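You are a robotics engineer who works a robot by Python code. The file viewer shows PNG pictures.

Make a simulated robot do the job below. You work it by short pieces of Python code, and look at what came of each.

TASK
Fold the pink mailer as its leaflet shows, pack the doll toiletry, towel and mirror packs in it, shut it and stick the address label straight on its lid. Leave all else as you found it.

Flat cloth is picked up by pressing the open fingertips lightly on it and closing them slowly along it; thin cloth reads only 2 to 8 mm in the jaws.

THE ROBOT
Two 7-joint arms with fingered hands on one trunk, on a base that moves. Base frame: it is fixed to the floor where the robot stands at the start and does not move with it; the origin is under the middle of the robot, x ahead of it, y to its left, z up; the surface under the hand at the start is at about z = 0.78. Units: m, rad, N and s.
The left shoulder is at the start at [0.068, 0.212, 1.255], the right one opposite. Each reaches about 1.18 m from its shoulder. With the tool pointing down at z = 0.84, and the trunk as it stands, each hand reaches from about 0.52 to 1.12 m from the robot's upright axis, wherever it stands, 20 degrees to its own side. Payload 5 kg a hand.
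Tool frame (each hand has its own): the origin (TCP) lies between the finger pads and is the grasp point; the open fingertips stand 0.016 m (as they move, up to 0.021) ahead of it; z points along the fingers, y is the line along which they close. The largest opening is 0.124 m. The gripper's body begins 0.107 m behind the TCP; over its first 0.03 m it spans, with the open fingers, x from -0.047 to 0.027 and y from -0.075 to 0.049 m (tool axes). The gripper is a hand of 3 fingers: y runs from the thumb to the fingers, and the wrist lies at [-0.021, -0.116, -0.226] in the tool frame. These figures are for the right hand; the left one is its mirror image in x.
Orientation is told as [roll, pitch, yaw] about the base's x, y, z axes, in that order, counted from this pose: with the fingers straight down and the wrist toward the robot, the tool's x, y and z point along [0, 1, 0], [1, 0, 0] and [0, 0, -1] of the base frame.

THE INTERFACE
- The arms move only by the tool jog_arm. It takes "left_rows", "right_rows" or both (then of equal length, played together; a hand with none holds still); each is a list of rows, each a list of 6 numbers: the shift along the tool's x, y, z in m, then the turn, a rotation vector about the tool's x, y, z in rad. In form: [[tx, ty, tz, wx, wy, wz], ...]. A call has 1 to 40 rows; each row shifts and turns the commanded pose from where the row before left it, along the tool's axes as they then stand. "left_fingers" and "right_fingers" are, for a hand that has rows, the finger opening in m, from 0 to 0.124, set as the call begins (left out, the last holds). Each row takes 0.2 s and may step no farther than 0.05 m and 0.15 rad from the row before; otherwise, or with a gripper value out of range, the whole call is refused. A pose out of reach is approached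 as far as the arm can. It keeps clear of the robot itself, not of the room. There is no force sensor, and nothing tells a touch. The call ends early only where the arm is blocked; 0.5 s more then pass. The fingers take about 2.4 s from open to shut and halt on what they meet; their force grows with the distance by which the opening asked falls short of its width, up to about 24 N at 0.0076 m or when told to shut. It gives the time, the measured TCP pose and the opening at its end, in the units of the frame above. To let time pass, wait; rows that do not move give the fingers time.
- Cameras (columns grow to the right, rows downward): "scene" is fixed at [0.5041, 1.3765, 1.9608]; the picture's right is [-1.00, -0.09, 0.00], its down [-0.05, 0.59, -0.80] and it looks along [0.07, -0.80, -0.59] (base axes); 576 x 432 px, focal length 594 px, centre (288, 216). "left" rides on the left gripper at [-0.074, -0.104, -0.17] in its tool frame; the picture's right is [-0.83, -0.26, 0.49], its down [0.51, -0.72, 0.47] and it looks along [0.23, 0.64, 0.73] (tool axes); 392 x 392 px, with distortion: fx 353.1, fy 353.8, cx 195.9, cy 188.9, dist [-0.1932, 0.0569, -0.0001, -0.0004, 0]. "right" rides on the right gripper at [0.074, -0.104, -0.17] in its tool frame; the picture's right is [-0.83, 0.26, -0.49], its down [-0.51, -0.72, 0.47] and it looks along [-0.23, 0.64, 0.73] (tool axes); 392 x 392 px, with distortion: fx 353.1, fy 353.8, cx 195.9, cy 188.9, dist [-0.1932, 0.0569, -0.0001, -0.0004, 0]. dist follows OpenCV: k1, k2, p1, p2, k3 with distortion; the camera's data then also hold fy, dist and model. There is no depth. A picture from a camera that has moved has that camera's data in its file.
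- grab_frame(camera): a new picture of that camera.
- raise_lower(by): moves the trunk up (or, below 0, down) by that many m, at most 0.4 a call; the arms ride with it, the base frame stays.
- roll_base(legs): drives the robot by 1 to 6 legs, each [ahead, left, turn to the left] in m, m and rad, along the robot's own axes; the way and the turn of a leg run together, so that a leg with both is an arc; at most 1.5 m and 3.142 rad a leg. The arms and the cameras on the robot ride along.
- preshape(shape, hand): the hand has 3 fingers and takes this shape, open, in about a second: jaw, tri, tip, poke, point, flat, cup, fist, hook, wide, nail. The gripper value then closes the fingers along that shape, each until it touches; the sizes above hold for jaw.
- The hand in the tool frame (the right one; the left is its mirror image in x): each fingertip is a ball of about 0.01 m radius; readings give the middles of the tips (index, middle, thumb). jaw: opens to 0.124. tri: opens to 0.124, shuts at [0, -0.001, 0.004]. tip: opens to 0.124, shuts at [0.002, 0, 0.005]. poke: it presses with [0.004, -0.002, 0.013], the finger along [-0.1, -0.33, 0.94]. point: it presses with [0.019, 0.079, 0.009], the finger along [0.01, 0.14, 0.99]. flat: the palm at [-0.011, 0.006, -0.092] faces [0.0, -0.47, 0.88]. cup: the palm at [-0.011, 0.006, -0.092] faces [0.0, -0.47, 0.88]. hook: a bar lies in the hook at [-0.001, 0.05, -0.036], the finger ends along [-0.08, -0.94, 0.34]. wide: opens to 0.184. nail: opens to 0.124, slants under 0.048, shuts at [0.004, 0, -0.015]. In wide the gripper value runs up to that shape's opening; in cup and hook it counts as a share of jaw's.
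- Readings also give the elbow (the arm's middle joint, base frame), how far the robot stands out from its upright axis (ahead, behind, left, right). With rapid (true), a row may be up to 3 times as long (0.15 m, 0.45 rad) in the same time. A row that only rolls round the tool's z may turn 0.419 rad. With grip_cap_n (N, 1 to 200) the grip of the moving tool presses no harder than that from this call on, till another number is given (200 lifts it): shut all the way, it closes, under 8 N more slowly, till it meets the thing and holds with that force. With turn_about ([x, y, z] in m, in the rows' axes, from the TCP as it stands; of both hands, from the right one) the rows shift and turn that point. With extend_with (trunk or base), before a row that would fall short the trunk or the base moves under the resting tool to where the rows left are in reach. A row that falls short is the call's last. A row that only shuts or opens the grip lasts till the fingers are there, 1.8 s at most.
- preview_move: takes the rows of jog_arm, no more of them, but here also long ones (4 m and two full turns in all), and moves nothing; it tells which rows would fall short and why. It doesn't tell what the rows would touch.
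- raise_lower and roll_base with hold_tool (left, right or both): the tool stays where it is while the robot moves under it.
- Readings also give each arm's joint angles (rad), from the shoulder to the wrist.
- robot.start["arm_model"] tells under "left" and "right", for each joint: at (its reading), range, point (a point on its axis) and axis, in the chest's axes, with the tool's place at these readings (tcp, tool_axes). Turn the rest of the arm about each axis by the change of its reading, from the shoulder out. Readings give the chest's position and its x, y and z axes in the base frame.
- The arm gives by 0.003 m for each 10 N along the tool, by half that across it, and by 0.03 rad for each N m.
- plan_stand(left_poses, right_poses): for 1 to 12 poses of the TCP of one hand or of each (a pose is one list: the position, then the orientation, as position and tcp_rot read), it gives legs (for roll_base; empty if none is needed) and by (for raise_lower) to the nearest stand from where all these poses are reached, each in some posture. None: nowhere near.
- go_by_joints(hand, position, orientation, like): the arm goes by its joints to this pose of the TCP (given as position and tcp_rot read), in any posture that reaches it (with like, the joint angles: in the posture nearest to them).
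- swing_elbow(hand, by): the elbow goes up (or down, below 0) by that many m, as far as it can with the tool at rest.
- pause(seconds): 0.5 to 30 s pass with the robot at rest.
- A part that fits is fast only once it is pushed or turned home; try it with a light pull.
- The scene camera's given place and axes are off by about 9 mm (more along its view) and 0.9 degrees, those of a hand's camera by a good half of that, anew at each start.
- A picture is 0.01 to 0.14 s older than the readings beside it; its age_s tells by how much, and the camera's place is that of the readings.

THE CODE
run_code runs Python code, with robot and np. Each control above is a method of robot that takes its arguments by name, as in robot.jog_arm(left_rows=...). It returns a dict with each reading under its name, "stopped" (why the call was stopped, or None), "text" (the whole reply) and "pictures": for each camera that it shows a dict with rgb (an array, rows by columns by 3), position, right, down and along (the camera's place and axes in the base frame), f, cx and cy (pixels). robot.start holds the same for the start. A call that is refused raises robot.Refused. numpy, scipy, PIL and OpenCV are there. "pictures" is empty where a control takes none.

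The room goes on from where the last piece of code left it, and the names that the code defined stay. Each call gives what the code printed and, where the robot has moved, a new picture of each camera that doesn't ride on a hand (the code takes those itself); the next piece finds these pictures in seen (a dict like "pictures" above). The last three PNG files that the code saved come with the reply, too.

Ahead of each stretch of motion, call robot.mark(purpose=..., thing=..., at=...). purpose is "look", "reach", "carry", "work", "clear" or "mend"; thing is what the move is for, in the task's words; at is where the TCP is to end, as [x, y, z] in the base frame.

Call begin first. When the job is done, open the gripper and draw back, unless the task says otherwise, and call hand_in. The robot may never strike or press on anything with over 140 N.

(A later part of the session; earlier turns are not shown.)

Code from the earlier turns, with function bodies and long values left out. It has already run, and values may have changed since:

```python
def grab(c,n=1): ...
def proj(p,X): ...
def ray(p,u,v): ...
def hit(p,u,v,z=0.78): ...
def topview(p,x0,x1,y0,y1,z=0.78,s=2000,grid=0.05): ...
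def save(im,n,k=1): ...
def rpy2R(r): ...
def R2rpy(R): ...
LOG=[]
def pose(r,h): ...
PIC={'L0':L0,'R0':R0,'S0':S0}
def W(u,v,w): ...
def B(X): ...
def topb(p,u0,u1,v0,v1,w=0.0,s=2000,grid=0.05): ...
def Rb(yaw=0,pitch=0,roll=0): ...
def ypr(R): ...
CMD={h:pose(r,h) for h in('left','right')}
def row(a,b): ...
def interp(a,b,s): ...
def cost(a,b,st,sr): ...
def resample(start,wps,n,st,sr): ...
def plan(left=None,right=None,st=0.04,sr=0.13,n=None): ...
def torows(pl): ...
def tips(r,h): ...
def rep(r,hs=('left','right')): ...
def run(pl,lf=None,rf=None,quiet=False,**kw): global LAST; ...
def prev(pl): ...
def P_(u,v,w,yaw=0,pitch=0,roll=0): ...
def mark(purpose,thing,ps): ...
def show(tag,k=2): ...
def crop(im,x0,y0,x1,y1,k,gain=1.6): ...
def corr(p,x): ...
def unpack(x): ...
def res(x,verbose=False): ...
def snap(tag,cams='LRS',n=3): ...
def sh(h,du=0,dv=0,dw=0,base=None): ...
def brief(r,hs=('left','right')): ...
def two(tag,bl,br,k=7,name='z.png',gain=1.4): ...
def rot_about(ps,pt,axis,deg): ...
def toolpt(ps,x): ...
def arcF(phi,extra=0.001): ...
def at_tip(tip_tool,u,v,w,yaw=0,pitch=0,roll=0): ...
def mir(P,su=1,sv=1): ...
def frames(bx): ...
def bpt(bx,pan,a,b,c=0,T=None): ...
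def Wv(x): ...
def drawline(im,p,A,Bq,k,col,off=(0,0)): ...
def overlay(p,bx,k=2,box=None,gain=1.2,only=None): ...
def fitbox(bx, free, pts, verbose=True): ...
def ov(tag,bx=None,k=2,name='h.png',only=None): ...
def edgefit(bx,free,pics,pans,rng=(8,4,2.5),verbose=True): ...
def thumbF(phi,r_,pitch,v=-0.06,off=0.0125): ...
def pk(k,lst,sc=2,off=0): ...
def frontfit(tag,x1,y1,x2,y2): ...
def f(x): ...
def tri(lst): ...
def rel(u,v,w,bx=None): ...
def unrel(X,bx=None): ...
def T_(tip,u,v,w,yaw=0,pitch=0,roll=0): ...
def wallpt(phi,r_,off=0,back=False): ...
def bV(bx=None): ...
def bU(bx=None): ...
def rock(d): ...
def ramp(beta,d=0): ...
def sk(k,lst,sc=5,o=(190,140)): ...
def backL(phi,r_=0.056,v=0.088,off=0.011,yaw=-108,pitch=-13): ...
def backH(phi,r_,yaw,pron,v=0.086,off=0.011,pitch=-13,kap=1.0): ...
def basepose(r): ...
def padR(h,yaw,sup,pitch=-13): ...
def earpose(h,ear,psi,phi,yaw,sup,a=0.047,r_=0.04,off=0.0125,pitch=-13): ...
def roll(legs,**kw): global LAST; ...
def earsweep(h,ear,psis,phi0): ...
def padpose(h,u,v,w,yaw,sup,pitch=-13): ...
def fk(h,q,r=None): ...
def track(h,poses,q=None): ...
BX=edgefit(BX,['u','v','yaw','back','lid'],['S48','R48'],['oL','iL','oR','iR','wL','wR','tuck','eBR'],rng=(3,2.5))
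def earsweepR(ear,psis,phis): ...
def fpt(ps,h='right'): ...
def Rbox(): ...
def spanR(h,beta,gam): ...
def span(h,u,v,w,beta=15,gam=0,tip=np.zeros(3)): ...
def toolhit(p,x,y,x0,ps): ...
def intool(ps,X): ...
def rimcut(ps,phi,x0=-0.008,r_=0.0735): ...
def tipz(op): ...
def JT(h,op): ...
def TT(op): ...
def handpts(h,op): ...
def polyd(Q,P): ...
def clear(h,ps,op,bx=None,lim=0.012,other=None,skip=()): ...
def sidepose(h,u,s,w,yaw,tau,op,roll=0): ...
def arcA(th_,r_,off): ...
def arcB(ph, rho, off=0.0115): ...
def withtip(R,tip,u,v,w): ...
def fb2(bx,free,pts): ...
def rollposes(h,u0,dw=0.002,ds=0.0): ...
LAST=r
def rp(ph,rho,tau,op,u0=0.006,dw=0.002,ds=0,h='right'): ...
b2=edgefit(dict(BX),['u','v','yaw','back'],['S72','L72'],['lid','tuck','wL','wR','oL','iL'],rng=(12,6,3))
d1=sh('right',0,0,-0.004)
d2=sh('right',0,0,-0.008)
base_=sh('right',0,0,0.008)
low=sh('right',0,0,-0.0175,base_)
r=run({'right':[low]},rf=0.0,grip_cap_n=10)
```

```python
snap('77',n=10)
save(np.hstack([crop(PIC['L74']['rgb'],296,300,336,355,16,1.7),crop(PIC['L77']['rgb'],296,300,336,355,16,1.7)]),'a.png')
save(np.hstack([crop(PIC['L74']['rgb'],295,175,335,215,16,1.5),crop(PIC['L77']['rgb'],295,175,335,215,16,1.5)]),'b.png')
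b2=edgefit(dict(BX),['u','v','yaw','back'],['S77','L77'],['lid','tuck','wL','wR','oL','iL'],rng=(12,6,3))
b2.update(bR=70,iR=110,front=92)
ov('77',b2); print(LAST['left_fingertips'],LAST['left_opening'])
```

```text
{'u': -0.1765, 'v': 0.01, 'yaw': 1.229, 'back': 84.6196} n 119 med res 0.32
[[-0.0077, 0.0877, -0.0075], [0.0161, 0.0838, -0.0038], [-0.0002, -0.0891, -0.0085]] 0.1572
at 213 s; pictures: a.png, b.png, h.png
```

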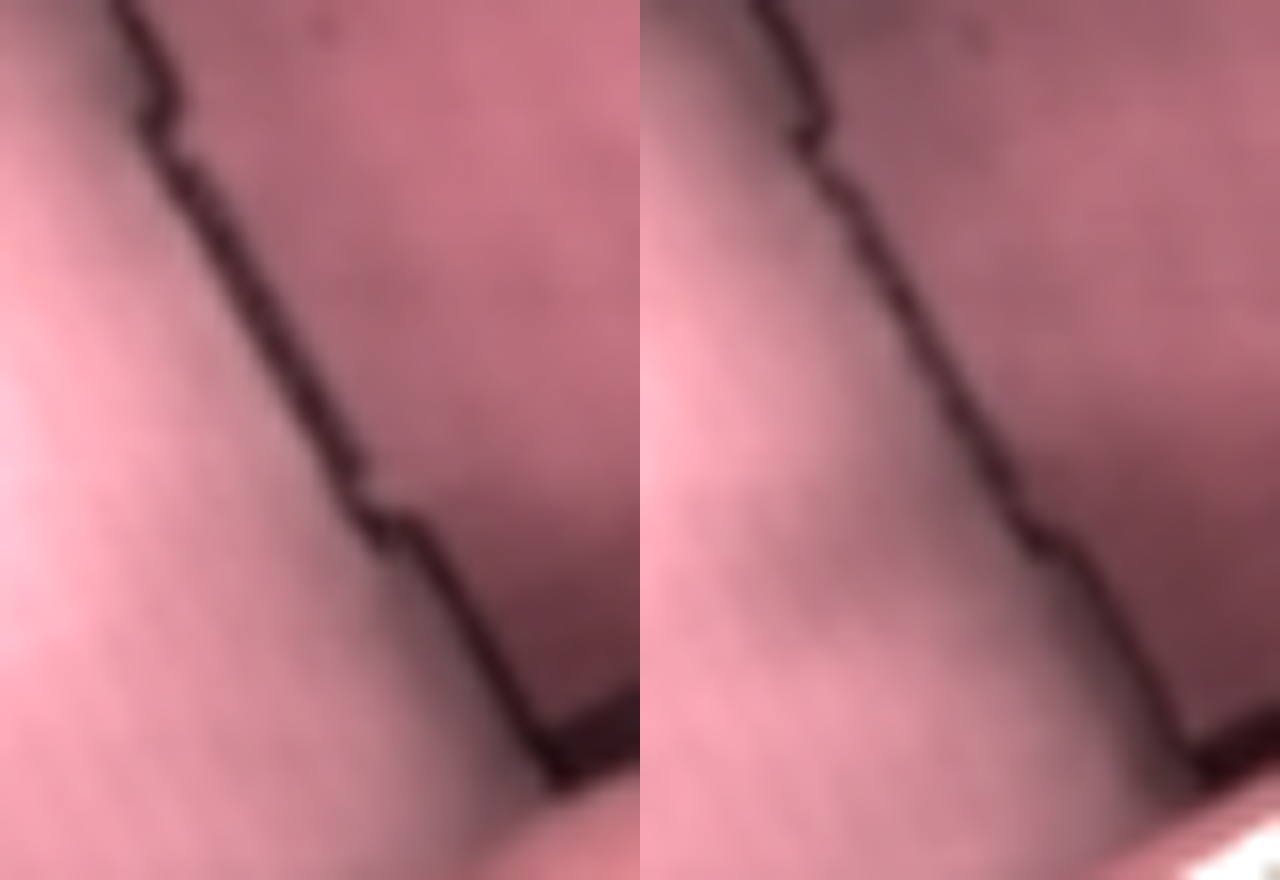

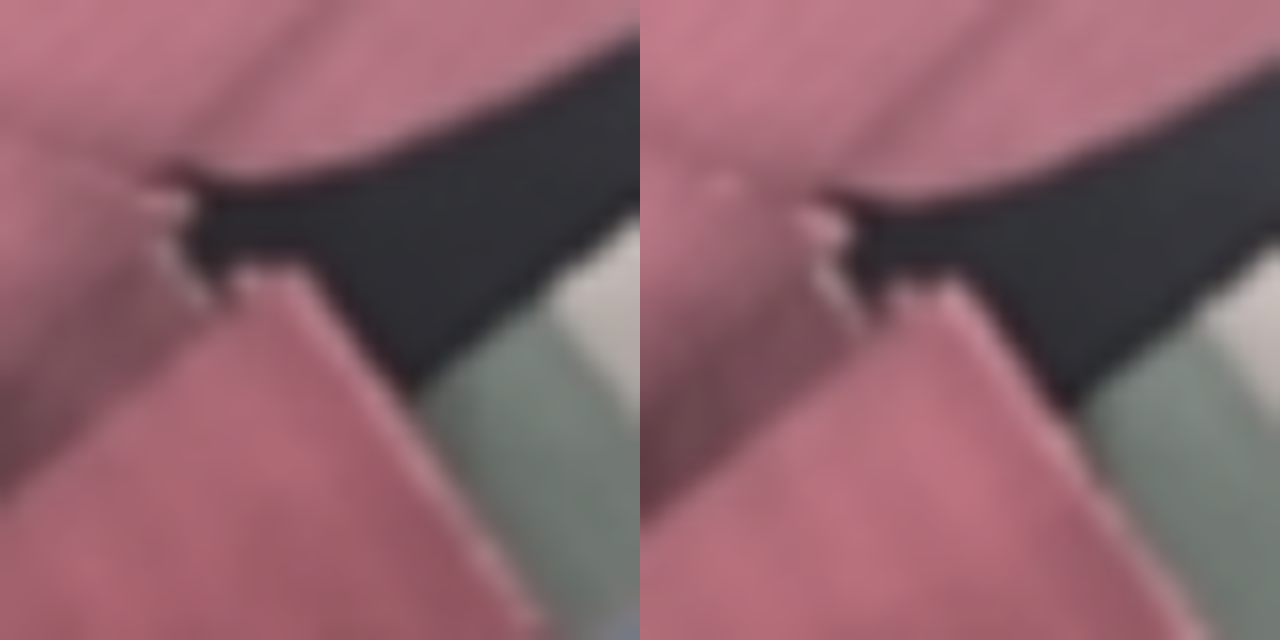

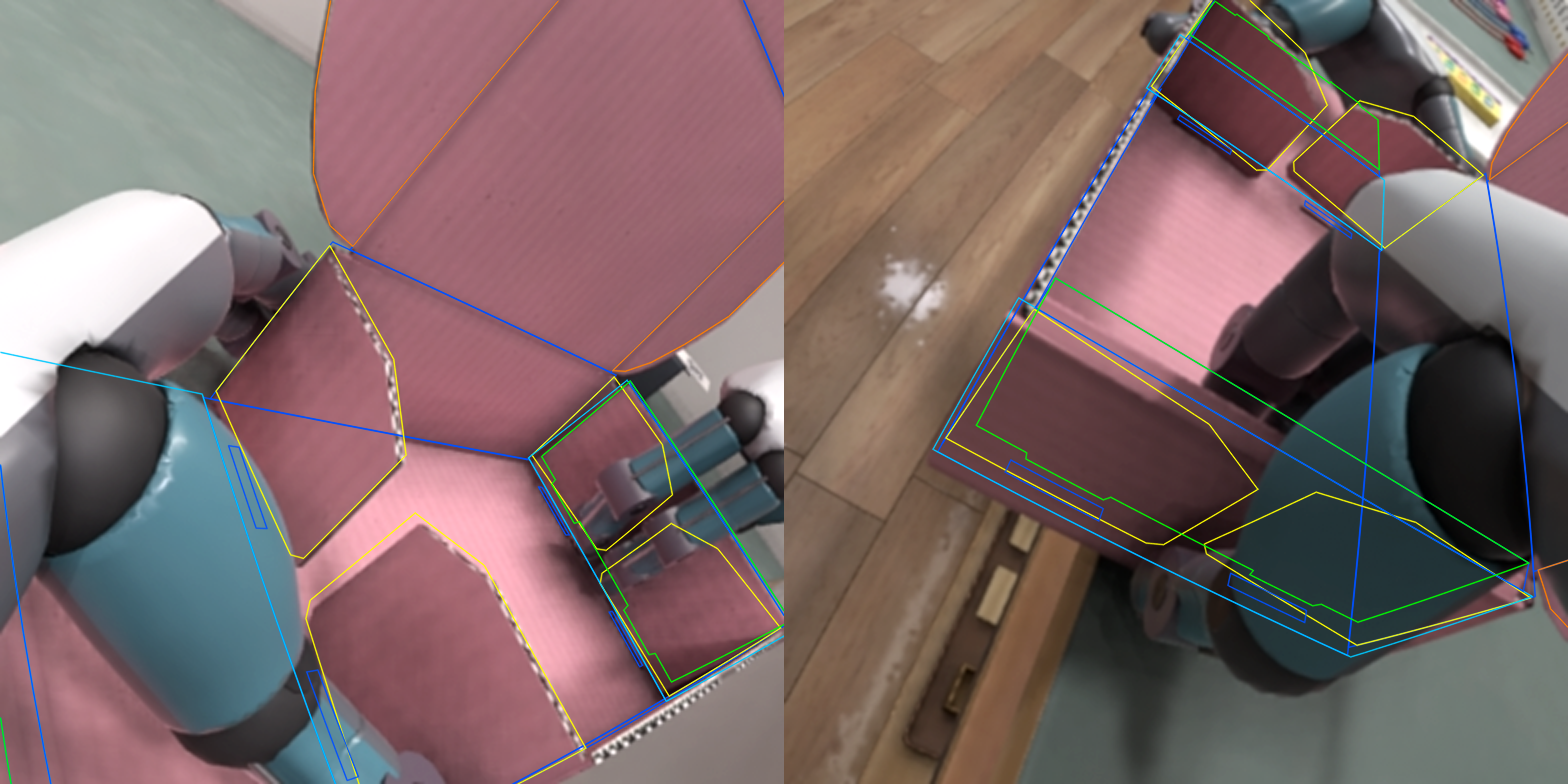

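```python
BX.update(b2); BX['front']=90
pR=pose(LAST,'right')
print('right tips',unrel(B(pR[0]+np.array(LAST['right_fingertips'])@pR[1].T)).round(4))
def MT(op): return np.array([0.016,op/2+0.0098,tipz(op)])
for beta in(35,45,55):
  for op in(0.09,0.105,0.12):
    for gam in (0,-8):
        p=span('left',0.055,-0.1105,0.0905,beta,gam,MT(op))
        print(beta,op,gam,clear('left',p,op,other=(pR,0.01),lim=0.012,skip=('eBR','eFR','oR','iR')))
```

```text
right tips [[-0.0086 -0.0984  0.0195]
 [ 0.0135 -0.098   0.0191]
 [-0.0022 -0.1288  0.0198]]
35 0.09 0 midT-bR:-1 th-OTHERpalm:13
35 0.09 -8 midT-bR:-1 mid-OTHERmid:13
35 0.105 0 midT-bR:-1 idx-OTHERpalm:13
35 0.105 -8 midT-bR:-1 mid-OTHERmid:9
35 0.12 0 midT-bR:-1 idx-OTHERpalm:10
35 0.12 -8 midT-bR:-1 mid-OTHERmid:5
45 0.09 0 midT-bR:-1 th-OTHERpalm:13
45 0.09 -8 midT-bR:-1 mid-OTHERpalm:11
45 0.105 0 midT-bR:-1 mid-OTHERpalm:12
45 0.105 -8 midT-bR:-1 mid-OTHERpalm:7
45 0.12 0 midT-bR:-1 mid-OTHERpalm:9
45 0.12 -8 midT-bR:-1 mid-OTHERpalm:4
55 0.09 0 midT-bR:-1 th-OTHERpalm:12
55 0.09 -8 midT-bR:-1 mid-OTHERpalm:11
55 0.105 0 midT-bR:-1 mid-OTHERpalm:11
55 0.105 -8 midT-bR:-1 mid-OTHERpalm:7
55 0.12 0 midT-bR:-1 mid-OTHERpalm:8
55 0.12 -8 midT-bR:-1 mid-OTHERpalm:3
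at 213 s; pictures: none, as the robot has not moved
```

```python
h='left'; op=0.095
HV=span('left',0.055,-0.1115,0.103,50,2,MT(op))
W0=sh('left',0.002,0.012,0.001); W1=sh('left',0.0,0.045,0.012)
W2=span('left',-0.025,0.135,0.105,24,4); W3=span('left',-0.012,0.04,0.135,40,3); W4=span('left',0.053,-0.095,0.122,49,2,MT(op))
PA=[CMD['left'],W0,interp(W0,W1,0.5),W1]
PB=resample(W1,[W2,W3,W4,HV],13,0.04,0.13)
for p in PA: print(clear(h,p,0.18,other=(pR,0.01)))
for i,p in enumerate(PB):
    o=max(op,0.18-0.0104*(i+1)); print(round(o,3),np.round(unrel(B(p[0]+p[1]@MT(o))),3),clear(h,p,o,other=(pR,0.01)))
r=prev({'left':PA+PB})
```

```text
thT-eFL:8 thT-front:8 midT-table:11



0.17 [0.092 0.139 0.056] idxT-wL:-2 idxT-back:10 idxT-eBL:10
0.159 [0.073 0.139 0.078] idxT-wL:1
0.149 [0.061 0.13  0.095] 
0.138 [0.059 0.105 0.102] 
0.128 [0.057 0.08  0.109] 
0.118 [0.055 0.056 0.116] 
0.107 [0.052 0.032 0.12 ] 
0.097 [0.048 0.006 0.12 ] 
0.095 [ 0.049 -0.019  0.121] 
0.095 [ 0.05  -0.044  0.121] idxT-OTHERpalm:14
0.095 [ 0.052 -0.069  0.122] idxT-OTHERpalm:8
0.095 [ 0.053 -0.095  0.122] idxT-OTHERpalm:9
0.095 [ 0.055 -0.112  0.103] midT-bR:12 midT-iR:12 idx-OTHERpalm:15
every row is in reach
left fingertips at the last pose, as now bent (base frame): [[0.412, -0.227, 0.907], [0.413, -0.21, 0.889], [0.243, -0.174, 0.902]]
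at 213 s; pictures: scene
```

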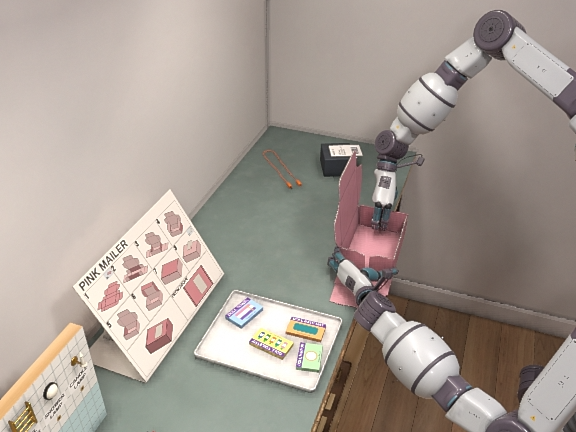

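```python
W1=sh('left',-0.004,0.055,0.008); W1b=sh('left',-0.038,0.058,0.035)
W2=span('left',-0.03,0.13,0.11,26,4)
PA=[CMD['left'],W0,interp(W0,W1,0.5),W1]
PB=resample(W1,[W1b,W2,W3,W4,HV],13,0.04,0.13)
ok=True
for i,p in enumerate(PB):
    o=max(op,0.18-0.0104*max(0,i-1)); print(round(o,3),np.round(unrel(B(p[0]+p[1]@MT(o))),3),clear(h,p,o,other=(pR,0.01)),'|',clear(h,p,max(op,o-0.025)))
r=prev({'left':PA+PB}); assert 'every row' in r['text']
mark('reach','top of the right wall of the mailer',HV)
r=run({'left':PA},lf=0.18,quiet=True)
r=run({'left':PB},lf=op); print(r['left_fingertips'],r['right_fingertips'])
snap('78',n=5)
b2=edgefit(dict(BX),['u','v','yaw','back'],['S78'],['lid','tuck','wL','wR','oL','iL'],rng=(6,3))
ov('78',BX)
save(crop(PIC['S78']['rgb'],320,160,440,280,8,1.3),'s.png')
```

```text
0.18 [0.084 0.151 0.048] idxT-wL:10 | idxT-eBL:12
0.18 [0.073 0.151 0.067] idxT-wL:4 | 
0.17 [0.066 0.144 0.084] idxT-wL:9 | 
0.159 [0.061 0.135 0.099]  | 
0.149 [0.061 0.106 0.106]  | 
0.138 [0.061 0.078 0.113]  | 
0.128 [0.061 0.05  0.12 ]  | 
0.118 [0.058 0.021 0.121]  | 
0.107 [ 0.054 -0.007  0.121]  | 
0.097 [ 0.051 -0.035  0.121] idxT-OTHERmid:20 | 
0.095 [ 0.051 -0.063  0.121] idxT-OTHERpalm:8 | 
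0.095 [ 0.053 -0.092  0.122] idxT-OTHERpalm:8 | 
0.095 [ 0.055 -0.112  0.103] midT-bR:12 midT-iR:12 idx-OTHERpalm:15 | midT-bR:12 midT-iR:12
every row is in reach
left fingertips at the last pose, as now bent (base frame): [[0.412, -0.227, 0.907], [0.413, -0.21, 0.889], [0.243, -0.174, 0.902]]
t 218.0 stopped None
left [-0.1767 -0.1125  0.1136] [ -0.4  -0.2 -39.7] err mm [-0.2 -3.7 -3.1] deg 0.5 open 0.0954 elbow [-0.47  0.41  0.09] q [1.047, 0.028, -0.981, 1.791, 0.204, -1.22, 1.358]
   tips [[-0.1202, -0.1232, 0.1157], [-0.1201, -0.1036, 0.0997], [-0.2341, -0.1149, 0.1104]]
EXTRA ["left joints allow a turn about the tool's z of: [6.283, -1.222]"]
[[-0.0091, 0.0566, 0.0051], [0.0162, 0.0565, 0.0049], [-0.0002, -0.0574, 0.0041]] [[0.0091, 0.0126, 0.0038], [-0.0148, 0.013, 0.0045], [0.0, -0.0127, 0.0026]]
{'u': -0.1761, 'v': 0.0126, 'yaw': 1.1017, 'back': 84.7095} n 102 med res 0.31
at 218 s; pictures: scene, h.png, s.png
```

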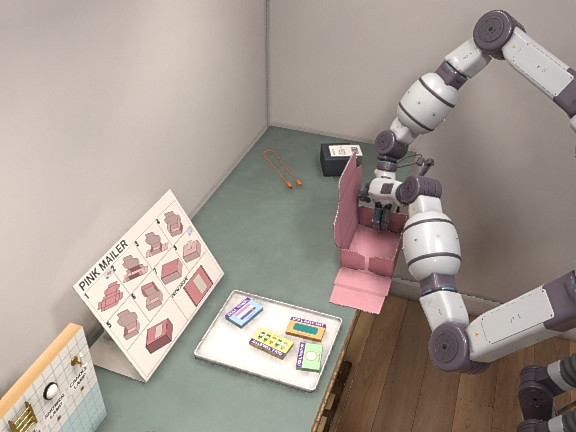

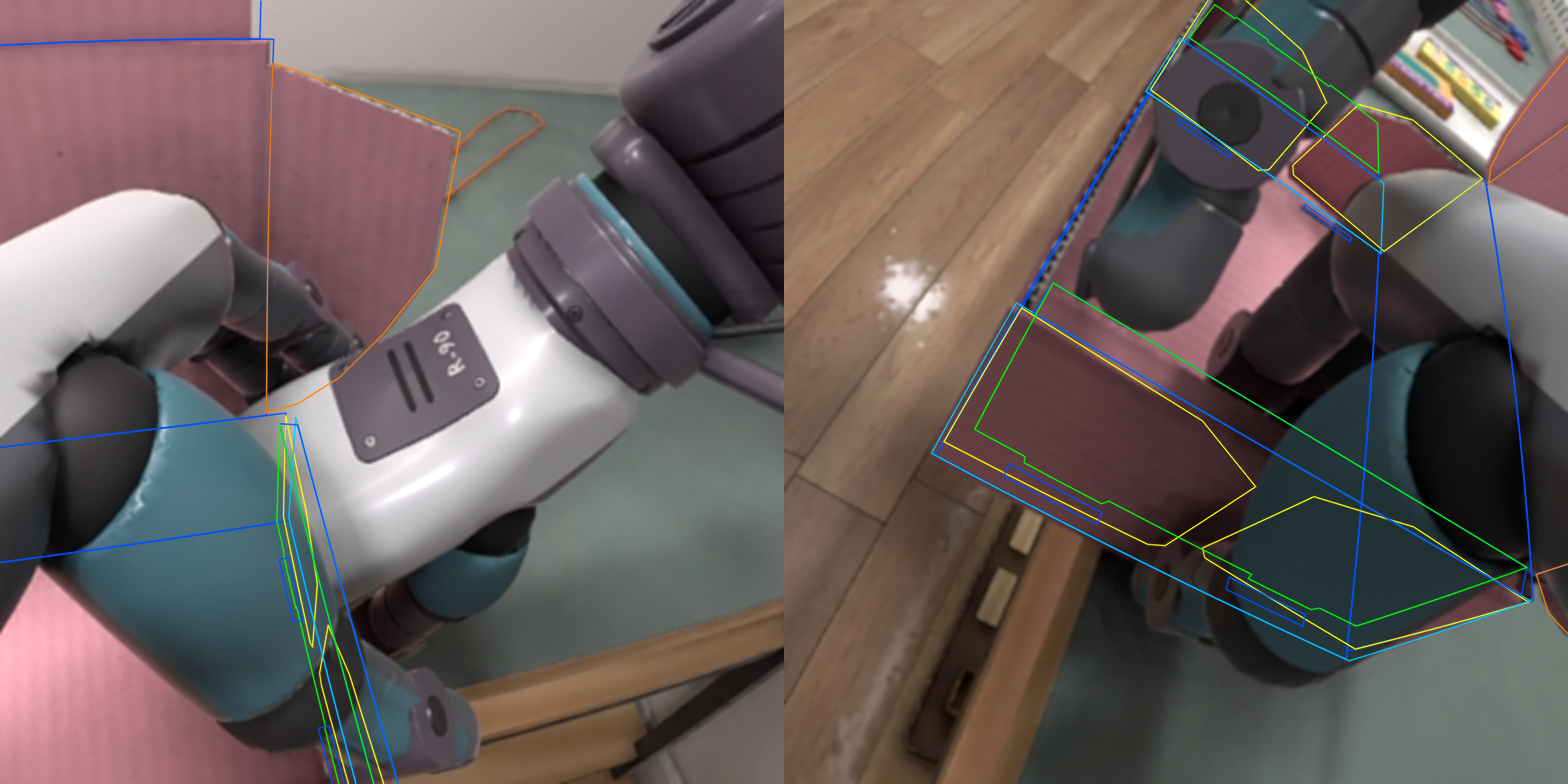

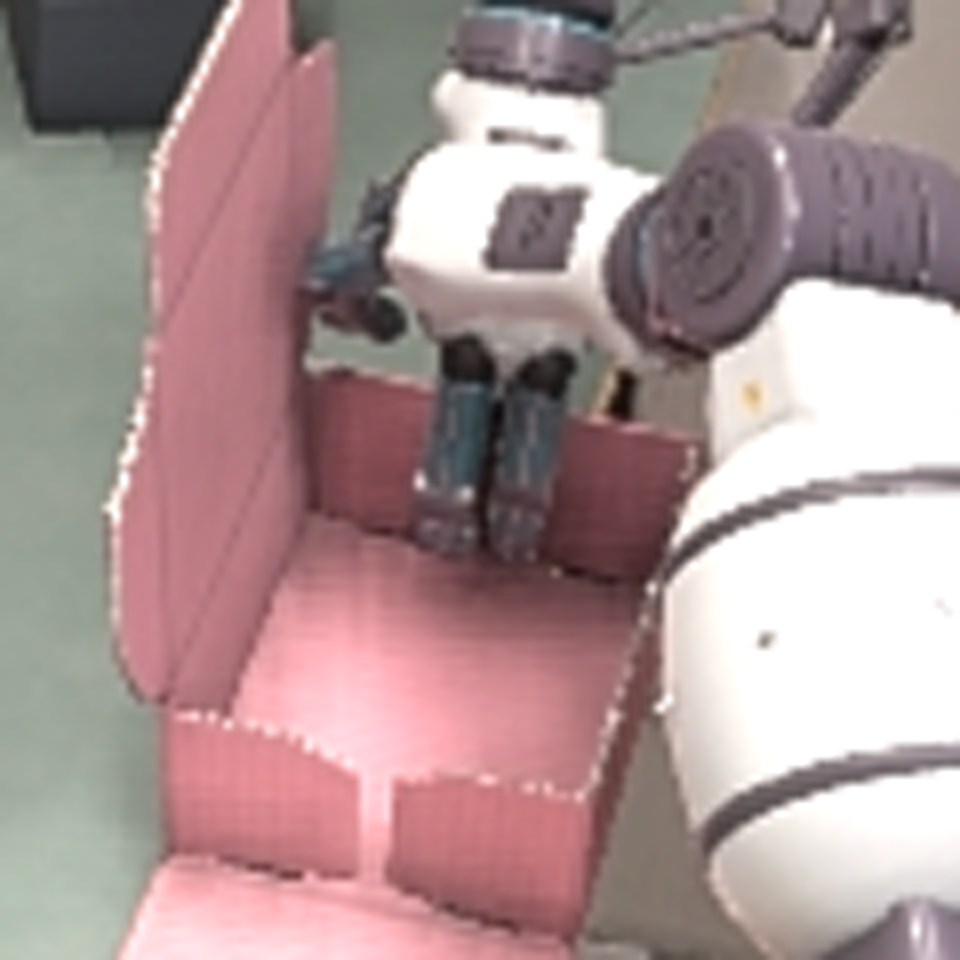

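```python
c=CMD['left']
P=[sh('left',0,0.002,-0.008,c),sh('left',0,0.002,-0.014,c),sh('left',0,0.002,-0.019,c)]
mark('work','press the top of the right wall down so its tabs click in',P[-1])
r=run({'left':P}); print(r['left_fingertips'],r['right_fingertips'])
snap('79',n=8)
save(np.hstack([crop(PIC['R78']['rgb'],60,110,220,260,5,2.0),crop(PIC['R79']['rgb'],60,110,220,260,5,2.0)]),'b.png')
save(np.hstack([crop(PIC['S78']['rgb'],345,185,415,245,12,1.5),crop(PIC['S79']['rgb'],345,185,415,245,12,1.5)]),'s.png')
```

```text
t 219.1 stopped None
left [-0.179  -0.1098  0.0986] [ -0.5  -0.8 -39.6] err mm [-2.5 -2.9  0.9] deg 0.9 open 0.0955 elbow [-0.48  0.42  0.09] q [1.033, 0.044, -0.995, 1.785, 0.188, -1.185, 1.365]
   tips [[-0.1225, -0.1205, 0.1013], [-0.1222, -0.1016, 0.0874], [-0.2364, -0.1121, 0.0948]]
EXTRA ["left joints allow a turn about the tool's z of: [6.283, -1.222]"]
[[-0.0091, 0.0566, 0.0051], [0.0143, 0.0566, 0.0037], [-0.0002, -0.0574, 0.0041]] [[0.0091, 0.0126, 0.0038], [-0.0148, 0.013, 0.0045], [0.0, -0.0127, 0.0026]]
at 219 s; pictures: scene, b.png, s.png
```

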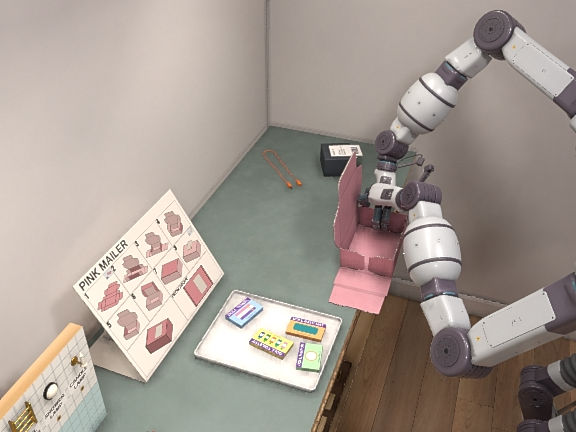

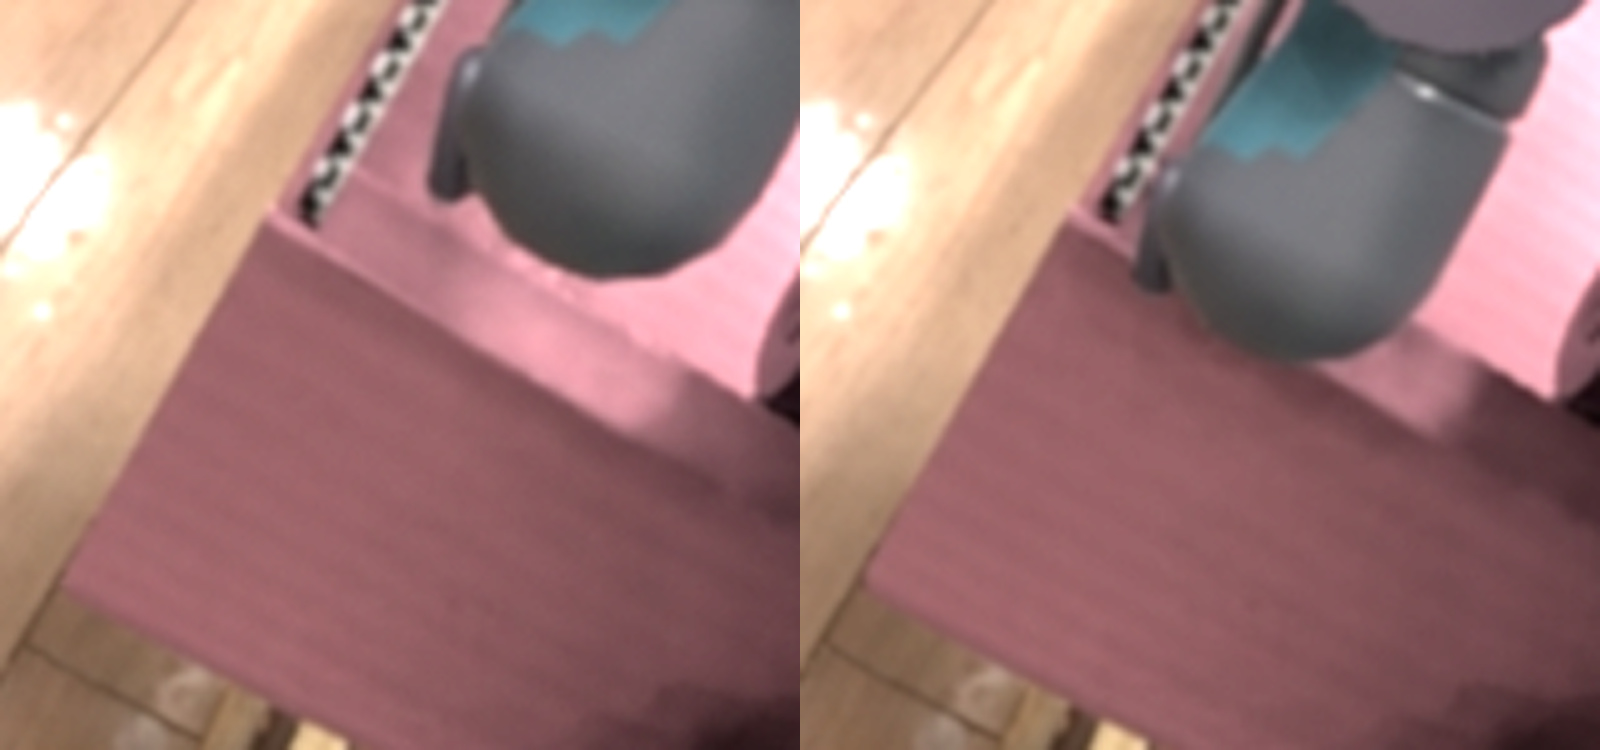

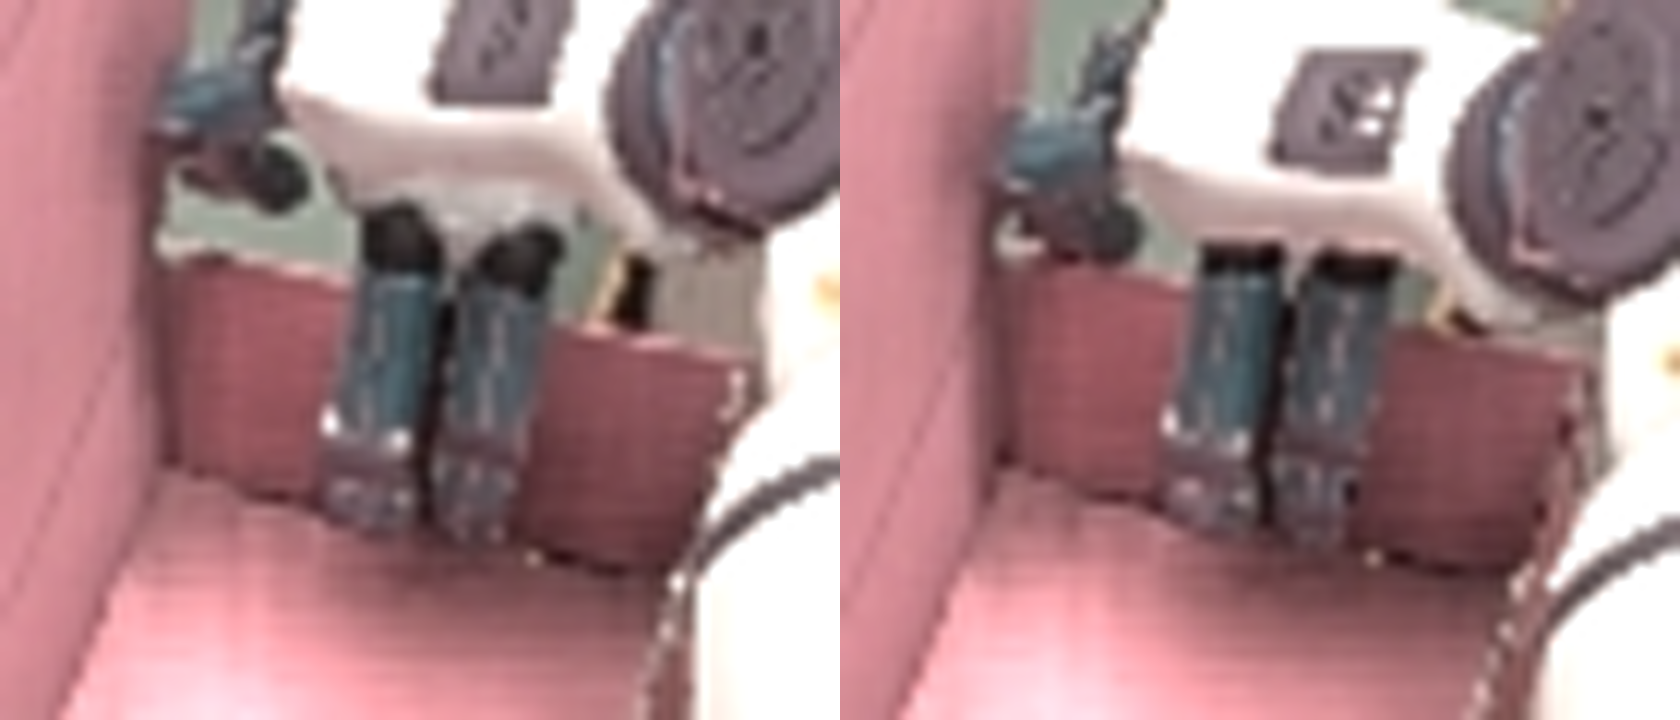

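```python
c=CMD['left']
mark('work','press the top of the right wall down so its tabs click in',sh('left',0,0.001,-0.008,c))
r=run({'left':[sh('left',0,0.0005,-0.004,c),sh('left',0,0.001,-0.008,c),sh('left',0,0.001,-0.008,c)]}); print(r['left_fingertips'],r['right_fingertips']); rep(r,('right',))
snap('80',n=8)
save(np.hstack([crop(PIC['R79']['rgb'],60,110,220,260,5,2.0),crop(PIC['R80']['rgb'],60,110,220,260,5,2.0)]),'b.png')
save(np.hstack([crop(PIC['S79']['rgb'],345,185,415,245,12,1.5),crop(PIC['S80']['rgb'],345,185,415,245,12,1.5)]),'s.png')
```

```text
t 220.3 stopped None
left [-0.179  -0.1079  0.0972] [ -0.6  -2.2 -39.9] err mm [-2.5 -2.1  7.5] deg 2.2 open 0.0956 elbow [-0.48  0.42  0.08] q [1.026, 0.049, -0.998, 1.787, 0.169, -1.162, 1.361]
   tips [[-0.1226, -0.1188, 0.1013], [-0.1214, -0.1014, 0.0866], [-0.2362, -0.1101, 0.0919]]
EXTRA ["left joints allow a turn about the tool's z of: [6.283, -1.222]"]
[[-0.0091, 0.0566, 0.0051], [0.0137, 0.057, 0.0053], [-0.0002, -0.0574, 0.0041]] [[0.0076, 0.0121, 0.0035], [-0.0148, 0.0115, 0.0037], [0.0, -0.0127, 0.0026]]
t 220.3 stopped None
right [-0.1769 -0.1017  0.0225] [90.2 -1.1 -0.1] err mm [-2.1  1.3  0.8] deg 0.3 open 0.0103 elbow [-0.4  -0.31  0.61] q [-0.677, 2.407, 0.248, 1.653, 0.094, 0.637, 1.009]
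   tips [[-0.1845, -0.0896, 0.0192], [-0.1621, -0.0901, 0.019], [-0.1768, -0.1143, 0.0197]]
EXTRA ["left joints allow a turn about the tool's z of: [6.283, -1.222]"]
at 220 s; pictures: scene, b.png, s.png
```

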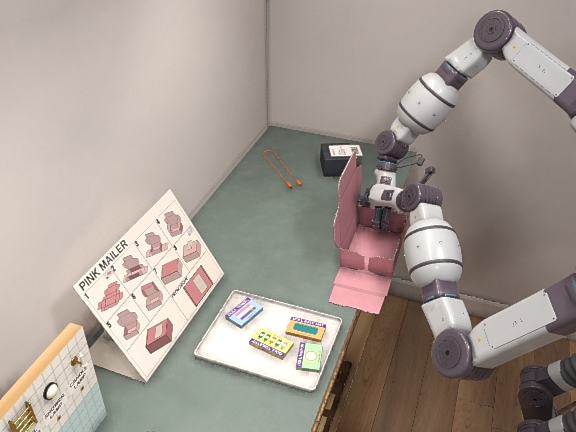

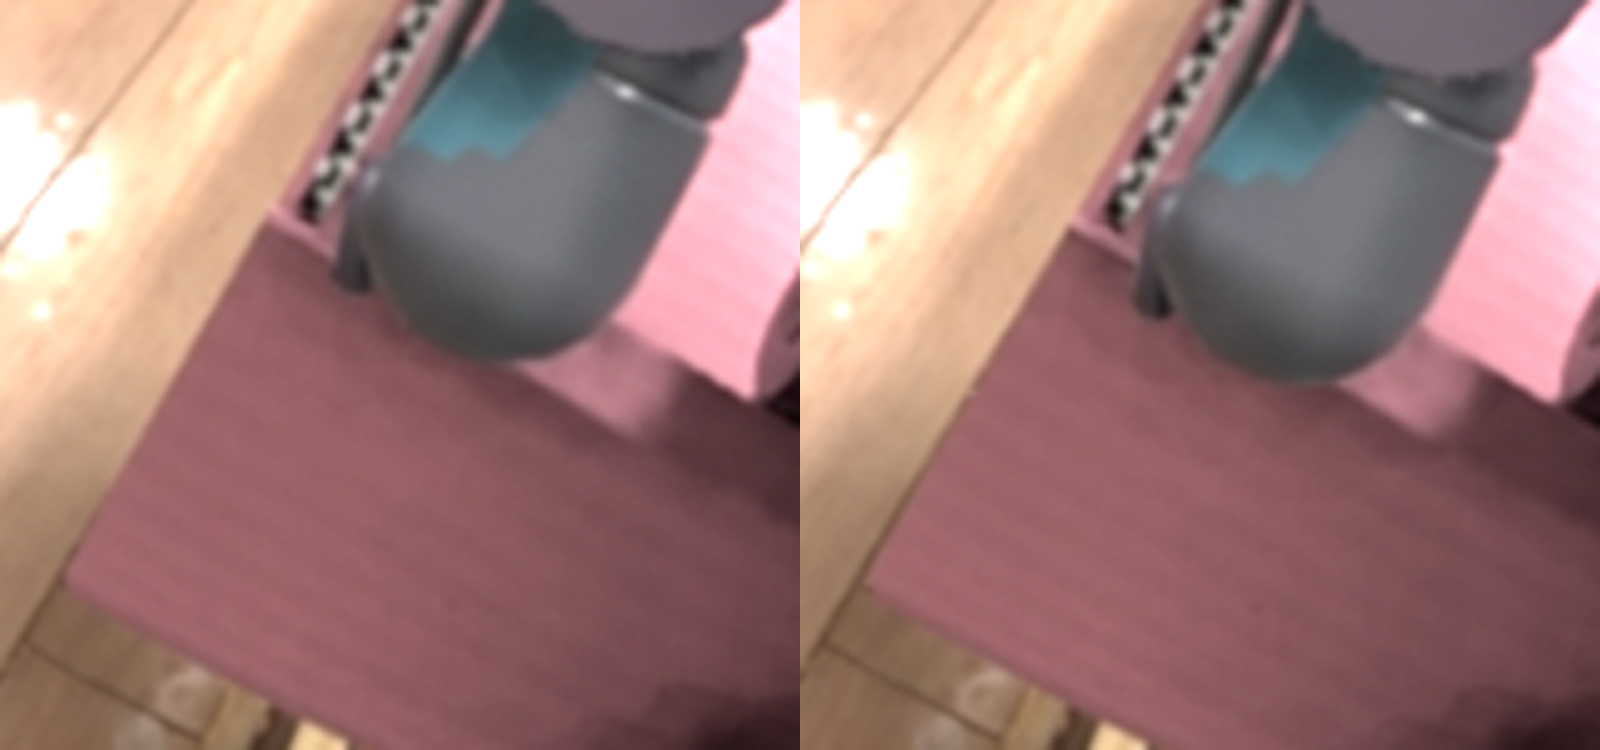

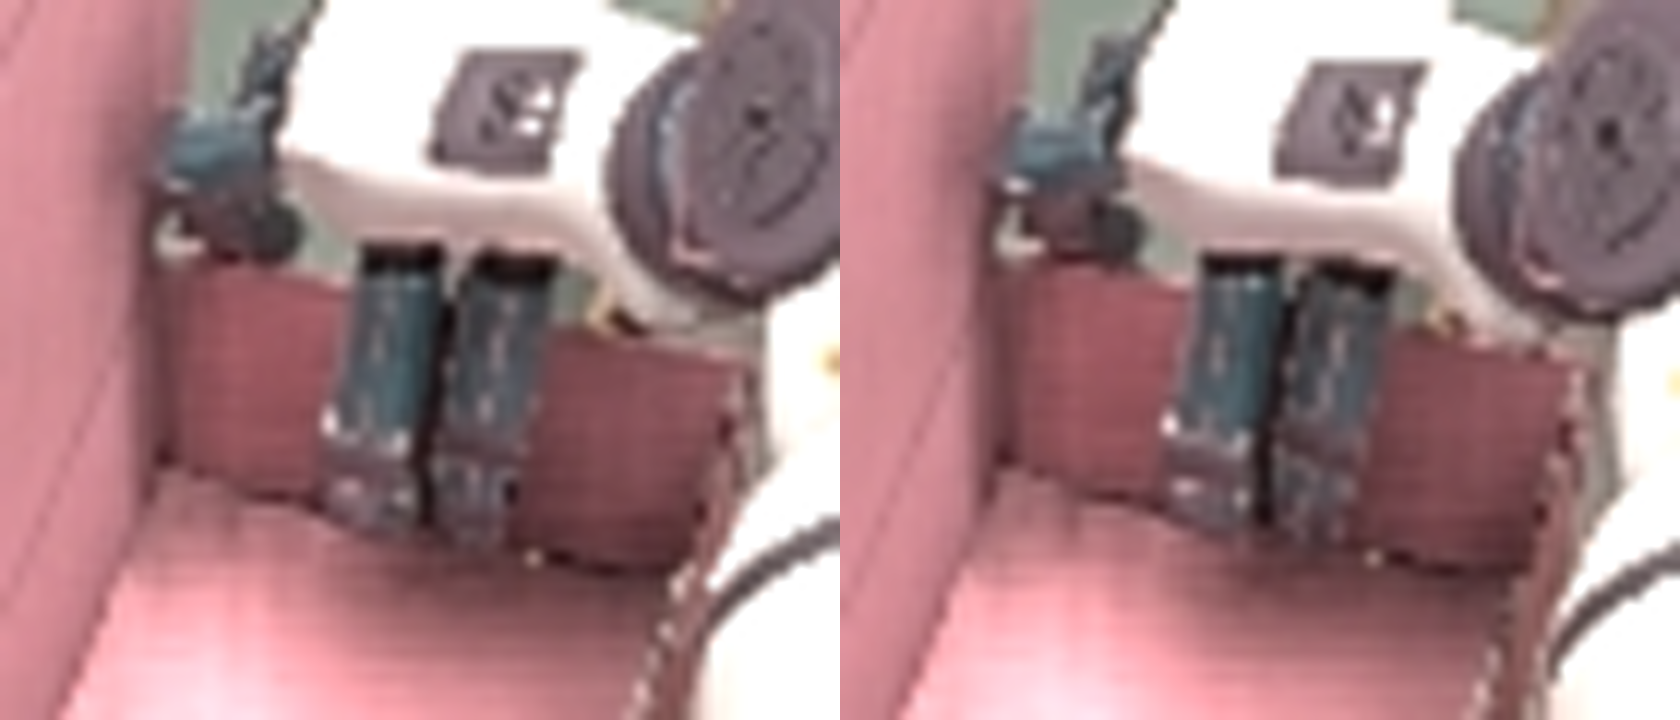

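```python
mark('work','loosen the pinch on the right wall so the top can go home',CMD['right'])
r=run({'right':[CMD['right']]},rf=0.022); print(r['left_fingertips'],r['right_fingertips']); rep(r,('left',))
snap('81',n=8)
save(np.hstack([crop(PIC['R80']['rgb'],60,110,220,260,5,2.0),crop(PIC['R81']['rgb'],60,110,220,260,5,2.0)]),'b.png')
save(np.hstack([crop(PIC['S80']['rgb'],345,185,415,245,12,1.5),crop(PIC['S81']['rgb'],345,185,415,245,12,1.5)]),'s.png')
b2=edgefit(dict(BX),['u','v','yaw','back'],['S81'],['lid','tuck','wL','wR','oL','iL'],rng=(6,3))
```

```text
t 222.4 stopped None
right [-0.1772 -0.1013  0.0231] [90.2 -1.1 -0.1] err mm [-2.5  1.7  1.4] deg 0.3 open 0.0229 elbow [-0.4  -0.31  0.6 ] q [-0.677, 2.409, 0.248, 1.651, 0.094, 0.641, 1.009]
   tips [[-0.1858, -0.0832, 0.0189], [-0.1631, -0.0823, 0.0207], [-0.1766, -0.1205, 0.0192]]
EXTRA ["right joints allow a turn about the tool's z of: [1.571, -2.618]"]
[[-0.0091, 0.0566, 0.0051], [0.0161, 0.0568, 0.0045], [-0.0002, -0.0574, 0.0041]] [[0.0085, 0.018, 0.0045], [-0.0142, 0.0189, 0.0028], [-0.0005, -0.0193, 0.0035]]
t 222.4 stopped None
left [-0.1796 -0.1098  0.0979] [ -0.8  -2.3 -40. ] err mm [-3.1 -3.9  8.2] deg 2.3 open 0.0955 elbow [-0.48  0.42  0.09] q [1.026, 0.049, -0.998, 1.787, 0.173, -1.157, 1.358]
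   tips [[-0.1233, -0.1208, 0.1022], [-0.1222, -0.1011, 0.0864], [-0.2369, -0.1118, 0.0925]]
EXTRA ["right joints allow a turn about the tool's z of: [1.571, -2.618]"]
{'u': -0.1761, 'v': 0.0131, 'yaw': 0.8437, 'back': 84.5956} n 108 med res 0.64
at 222 s; pictures: scene, b.png, s.png
```

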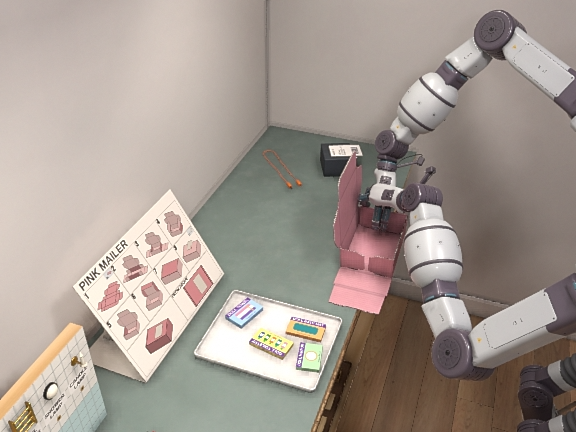

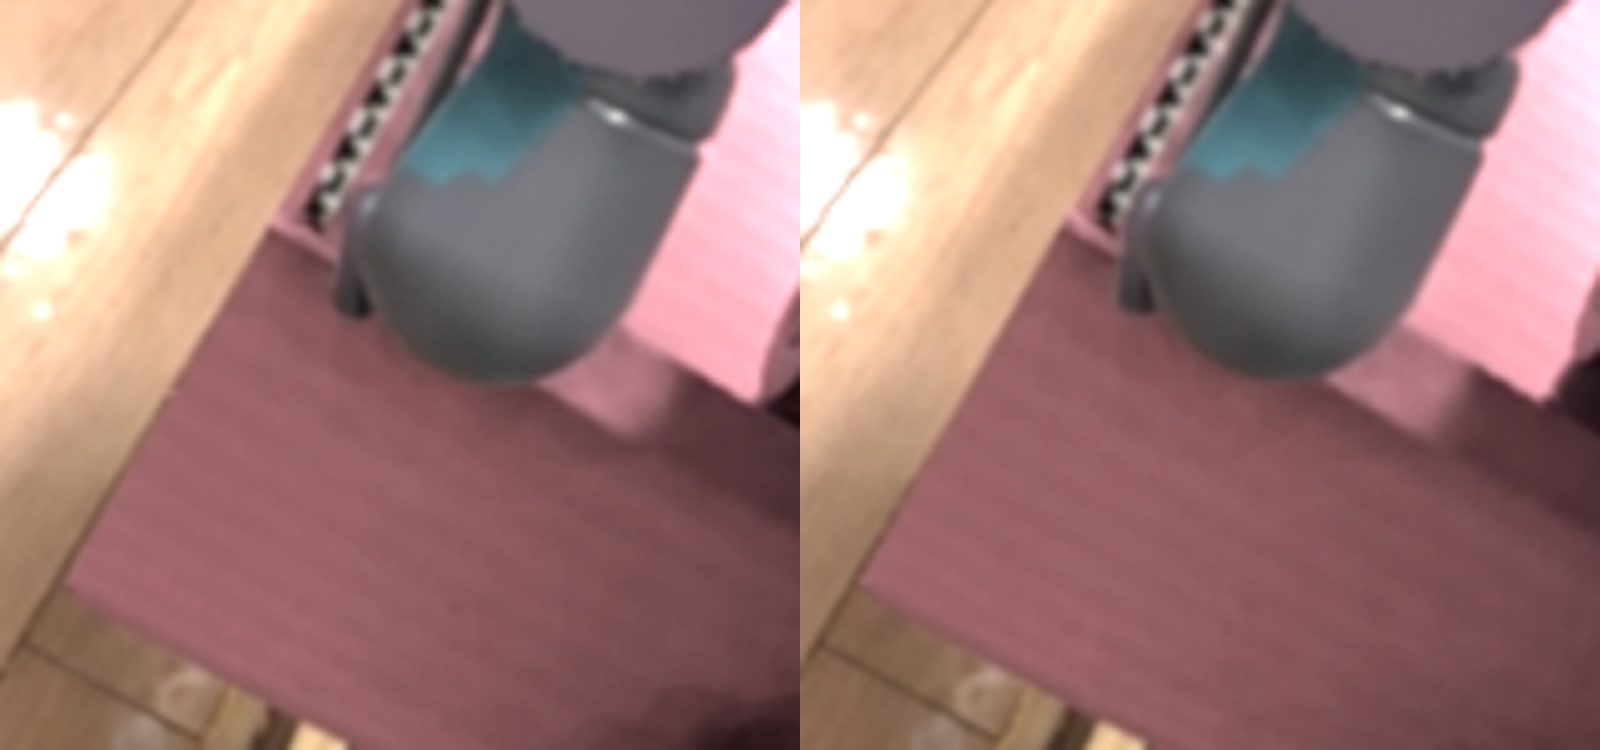

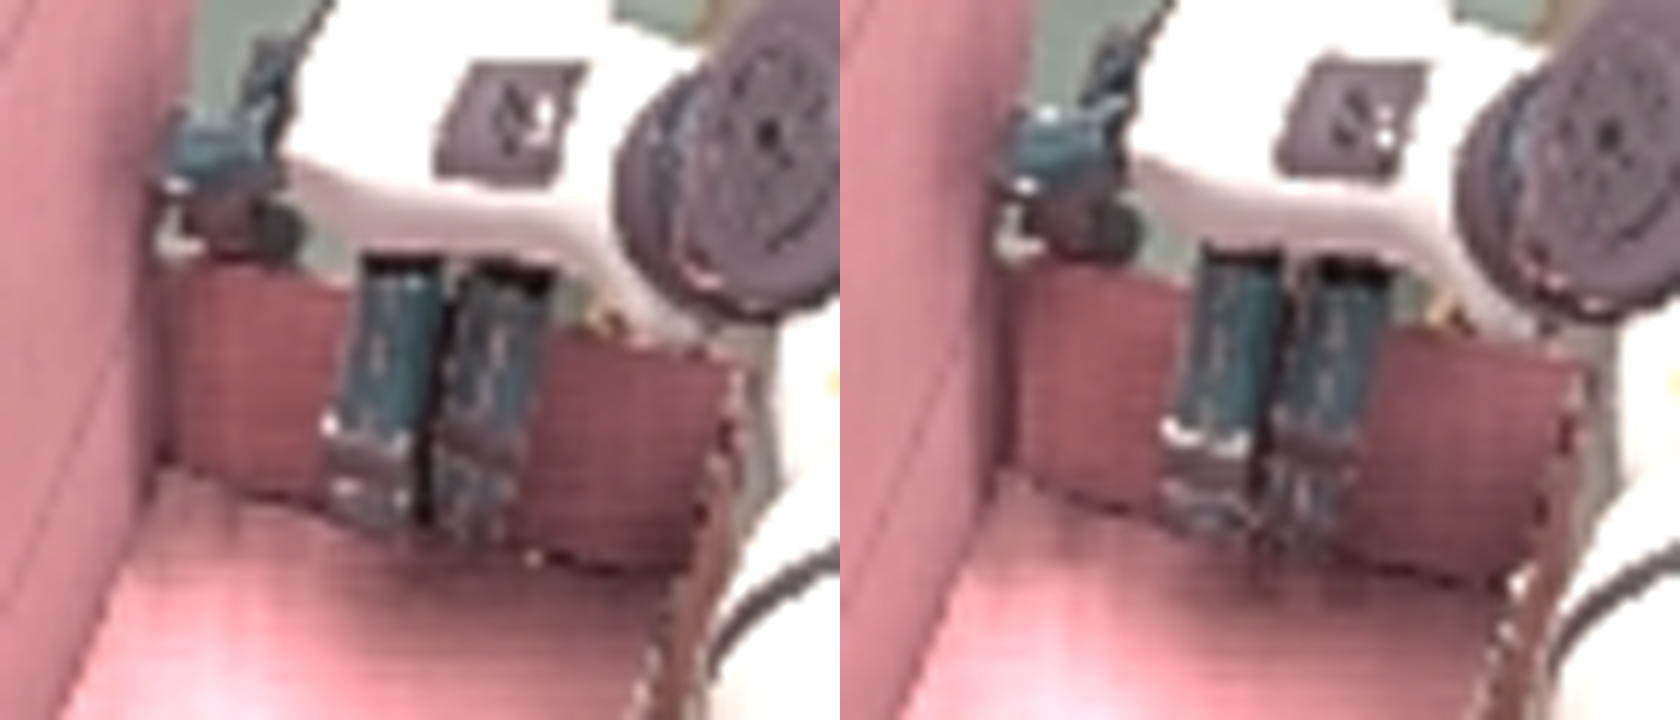

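```python
ims=[]
for t in ['67','69','70','71','72','74','75','77']:
    p=PIC['L'+t]; ims.append(crop(p['rgb'],300,180,336,216,11,1.5))
save(np.vstack([np.hstack(ims[:4]),np.hstack(ims[4:])]),'a.png')
ims=[]
for t,(x,y) in [('59',(75,215)),('69',(85,203)),('70',(92,192)),('71',(100,178)),('72',(105,172)),('74',(105,168)),('75',(122,155)),('78',(124,152))]:
    p=PIC['R'+t]; ims.append(crop(p['rgb'],x-22,y-22,x+22,y+22,9,1.5 if t!='78' else 2.0))
save(np.vstack([np.hstack(ims[:4]),np.hstack(ims[4:])]),'b.png')
```

```text
at 222 s; pictures: a.png, b.png
```

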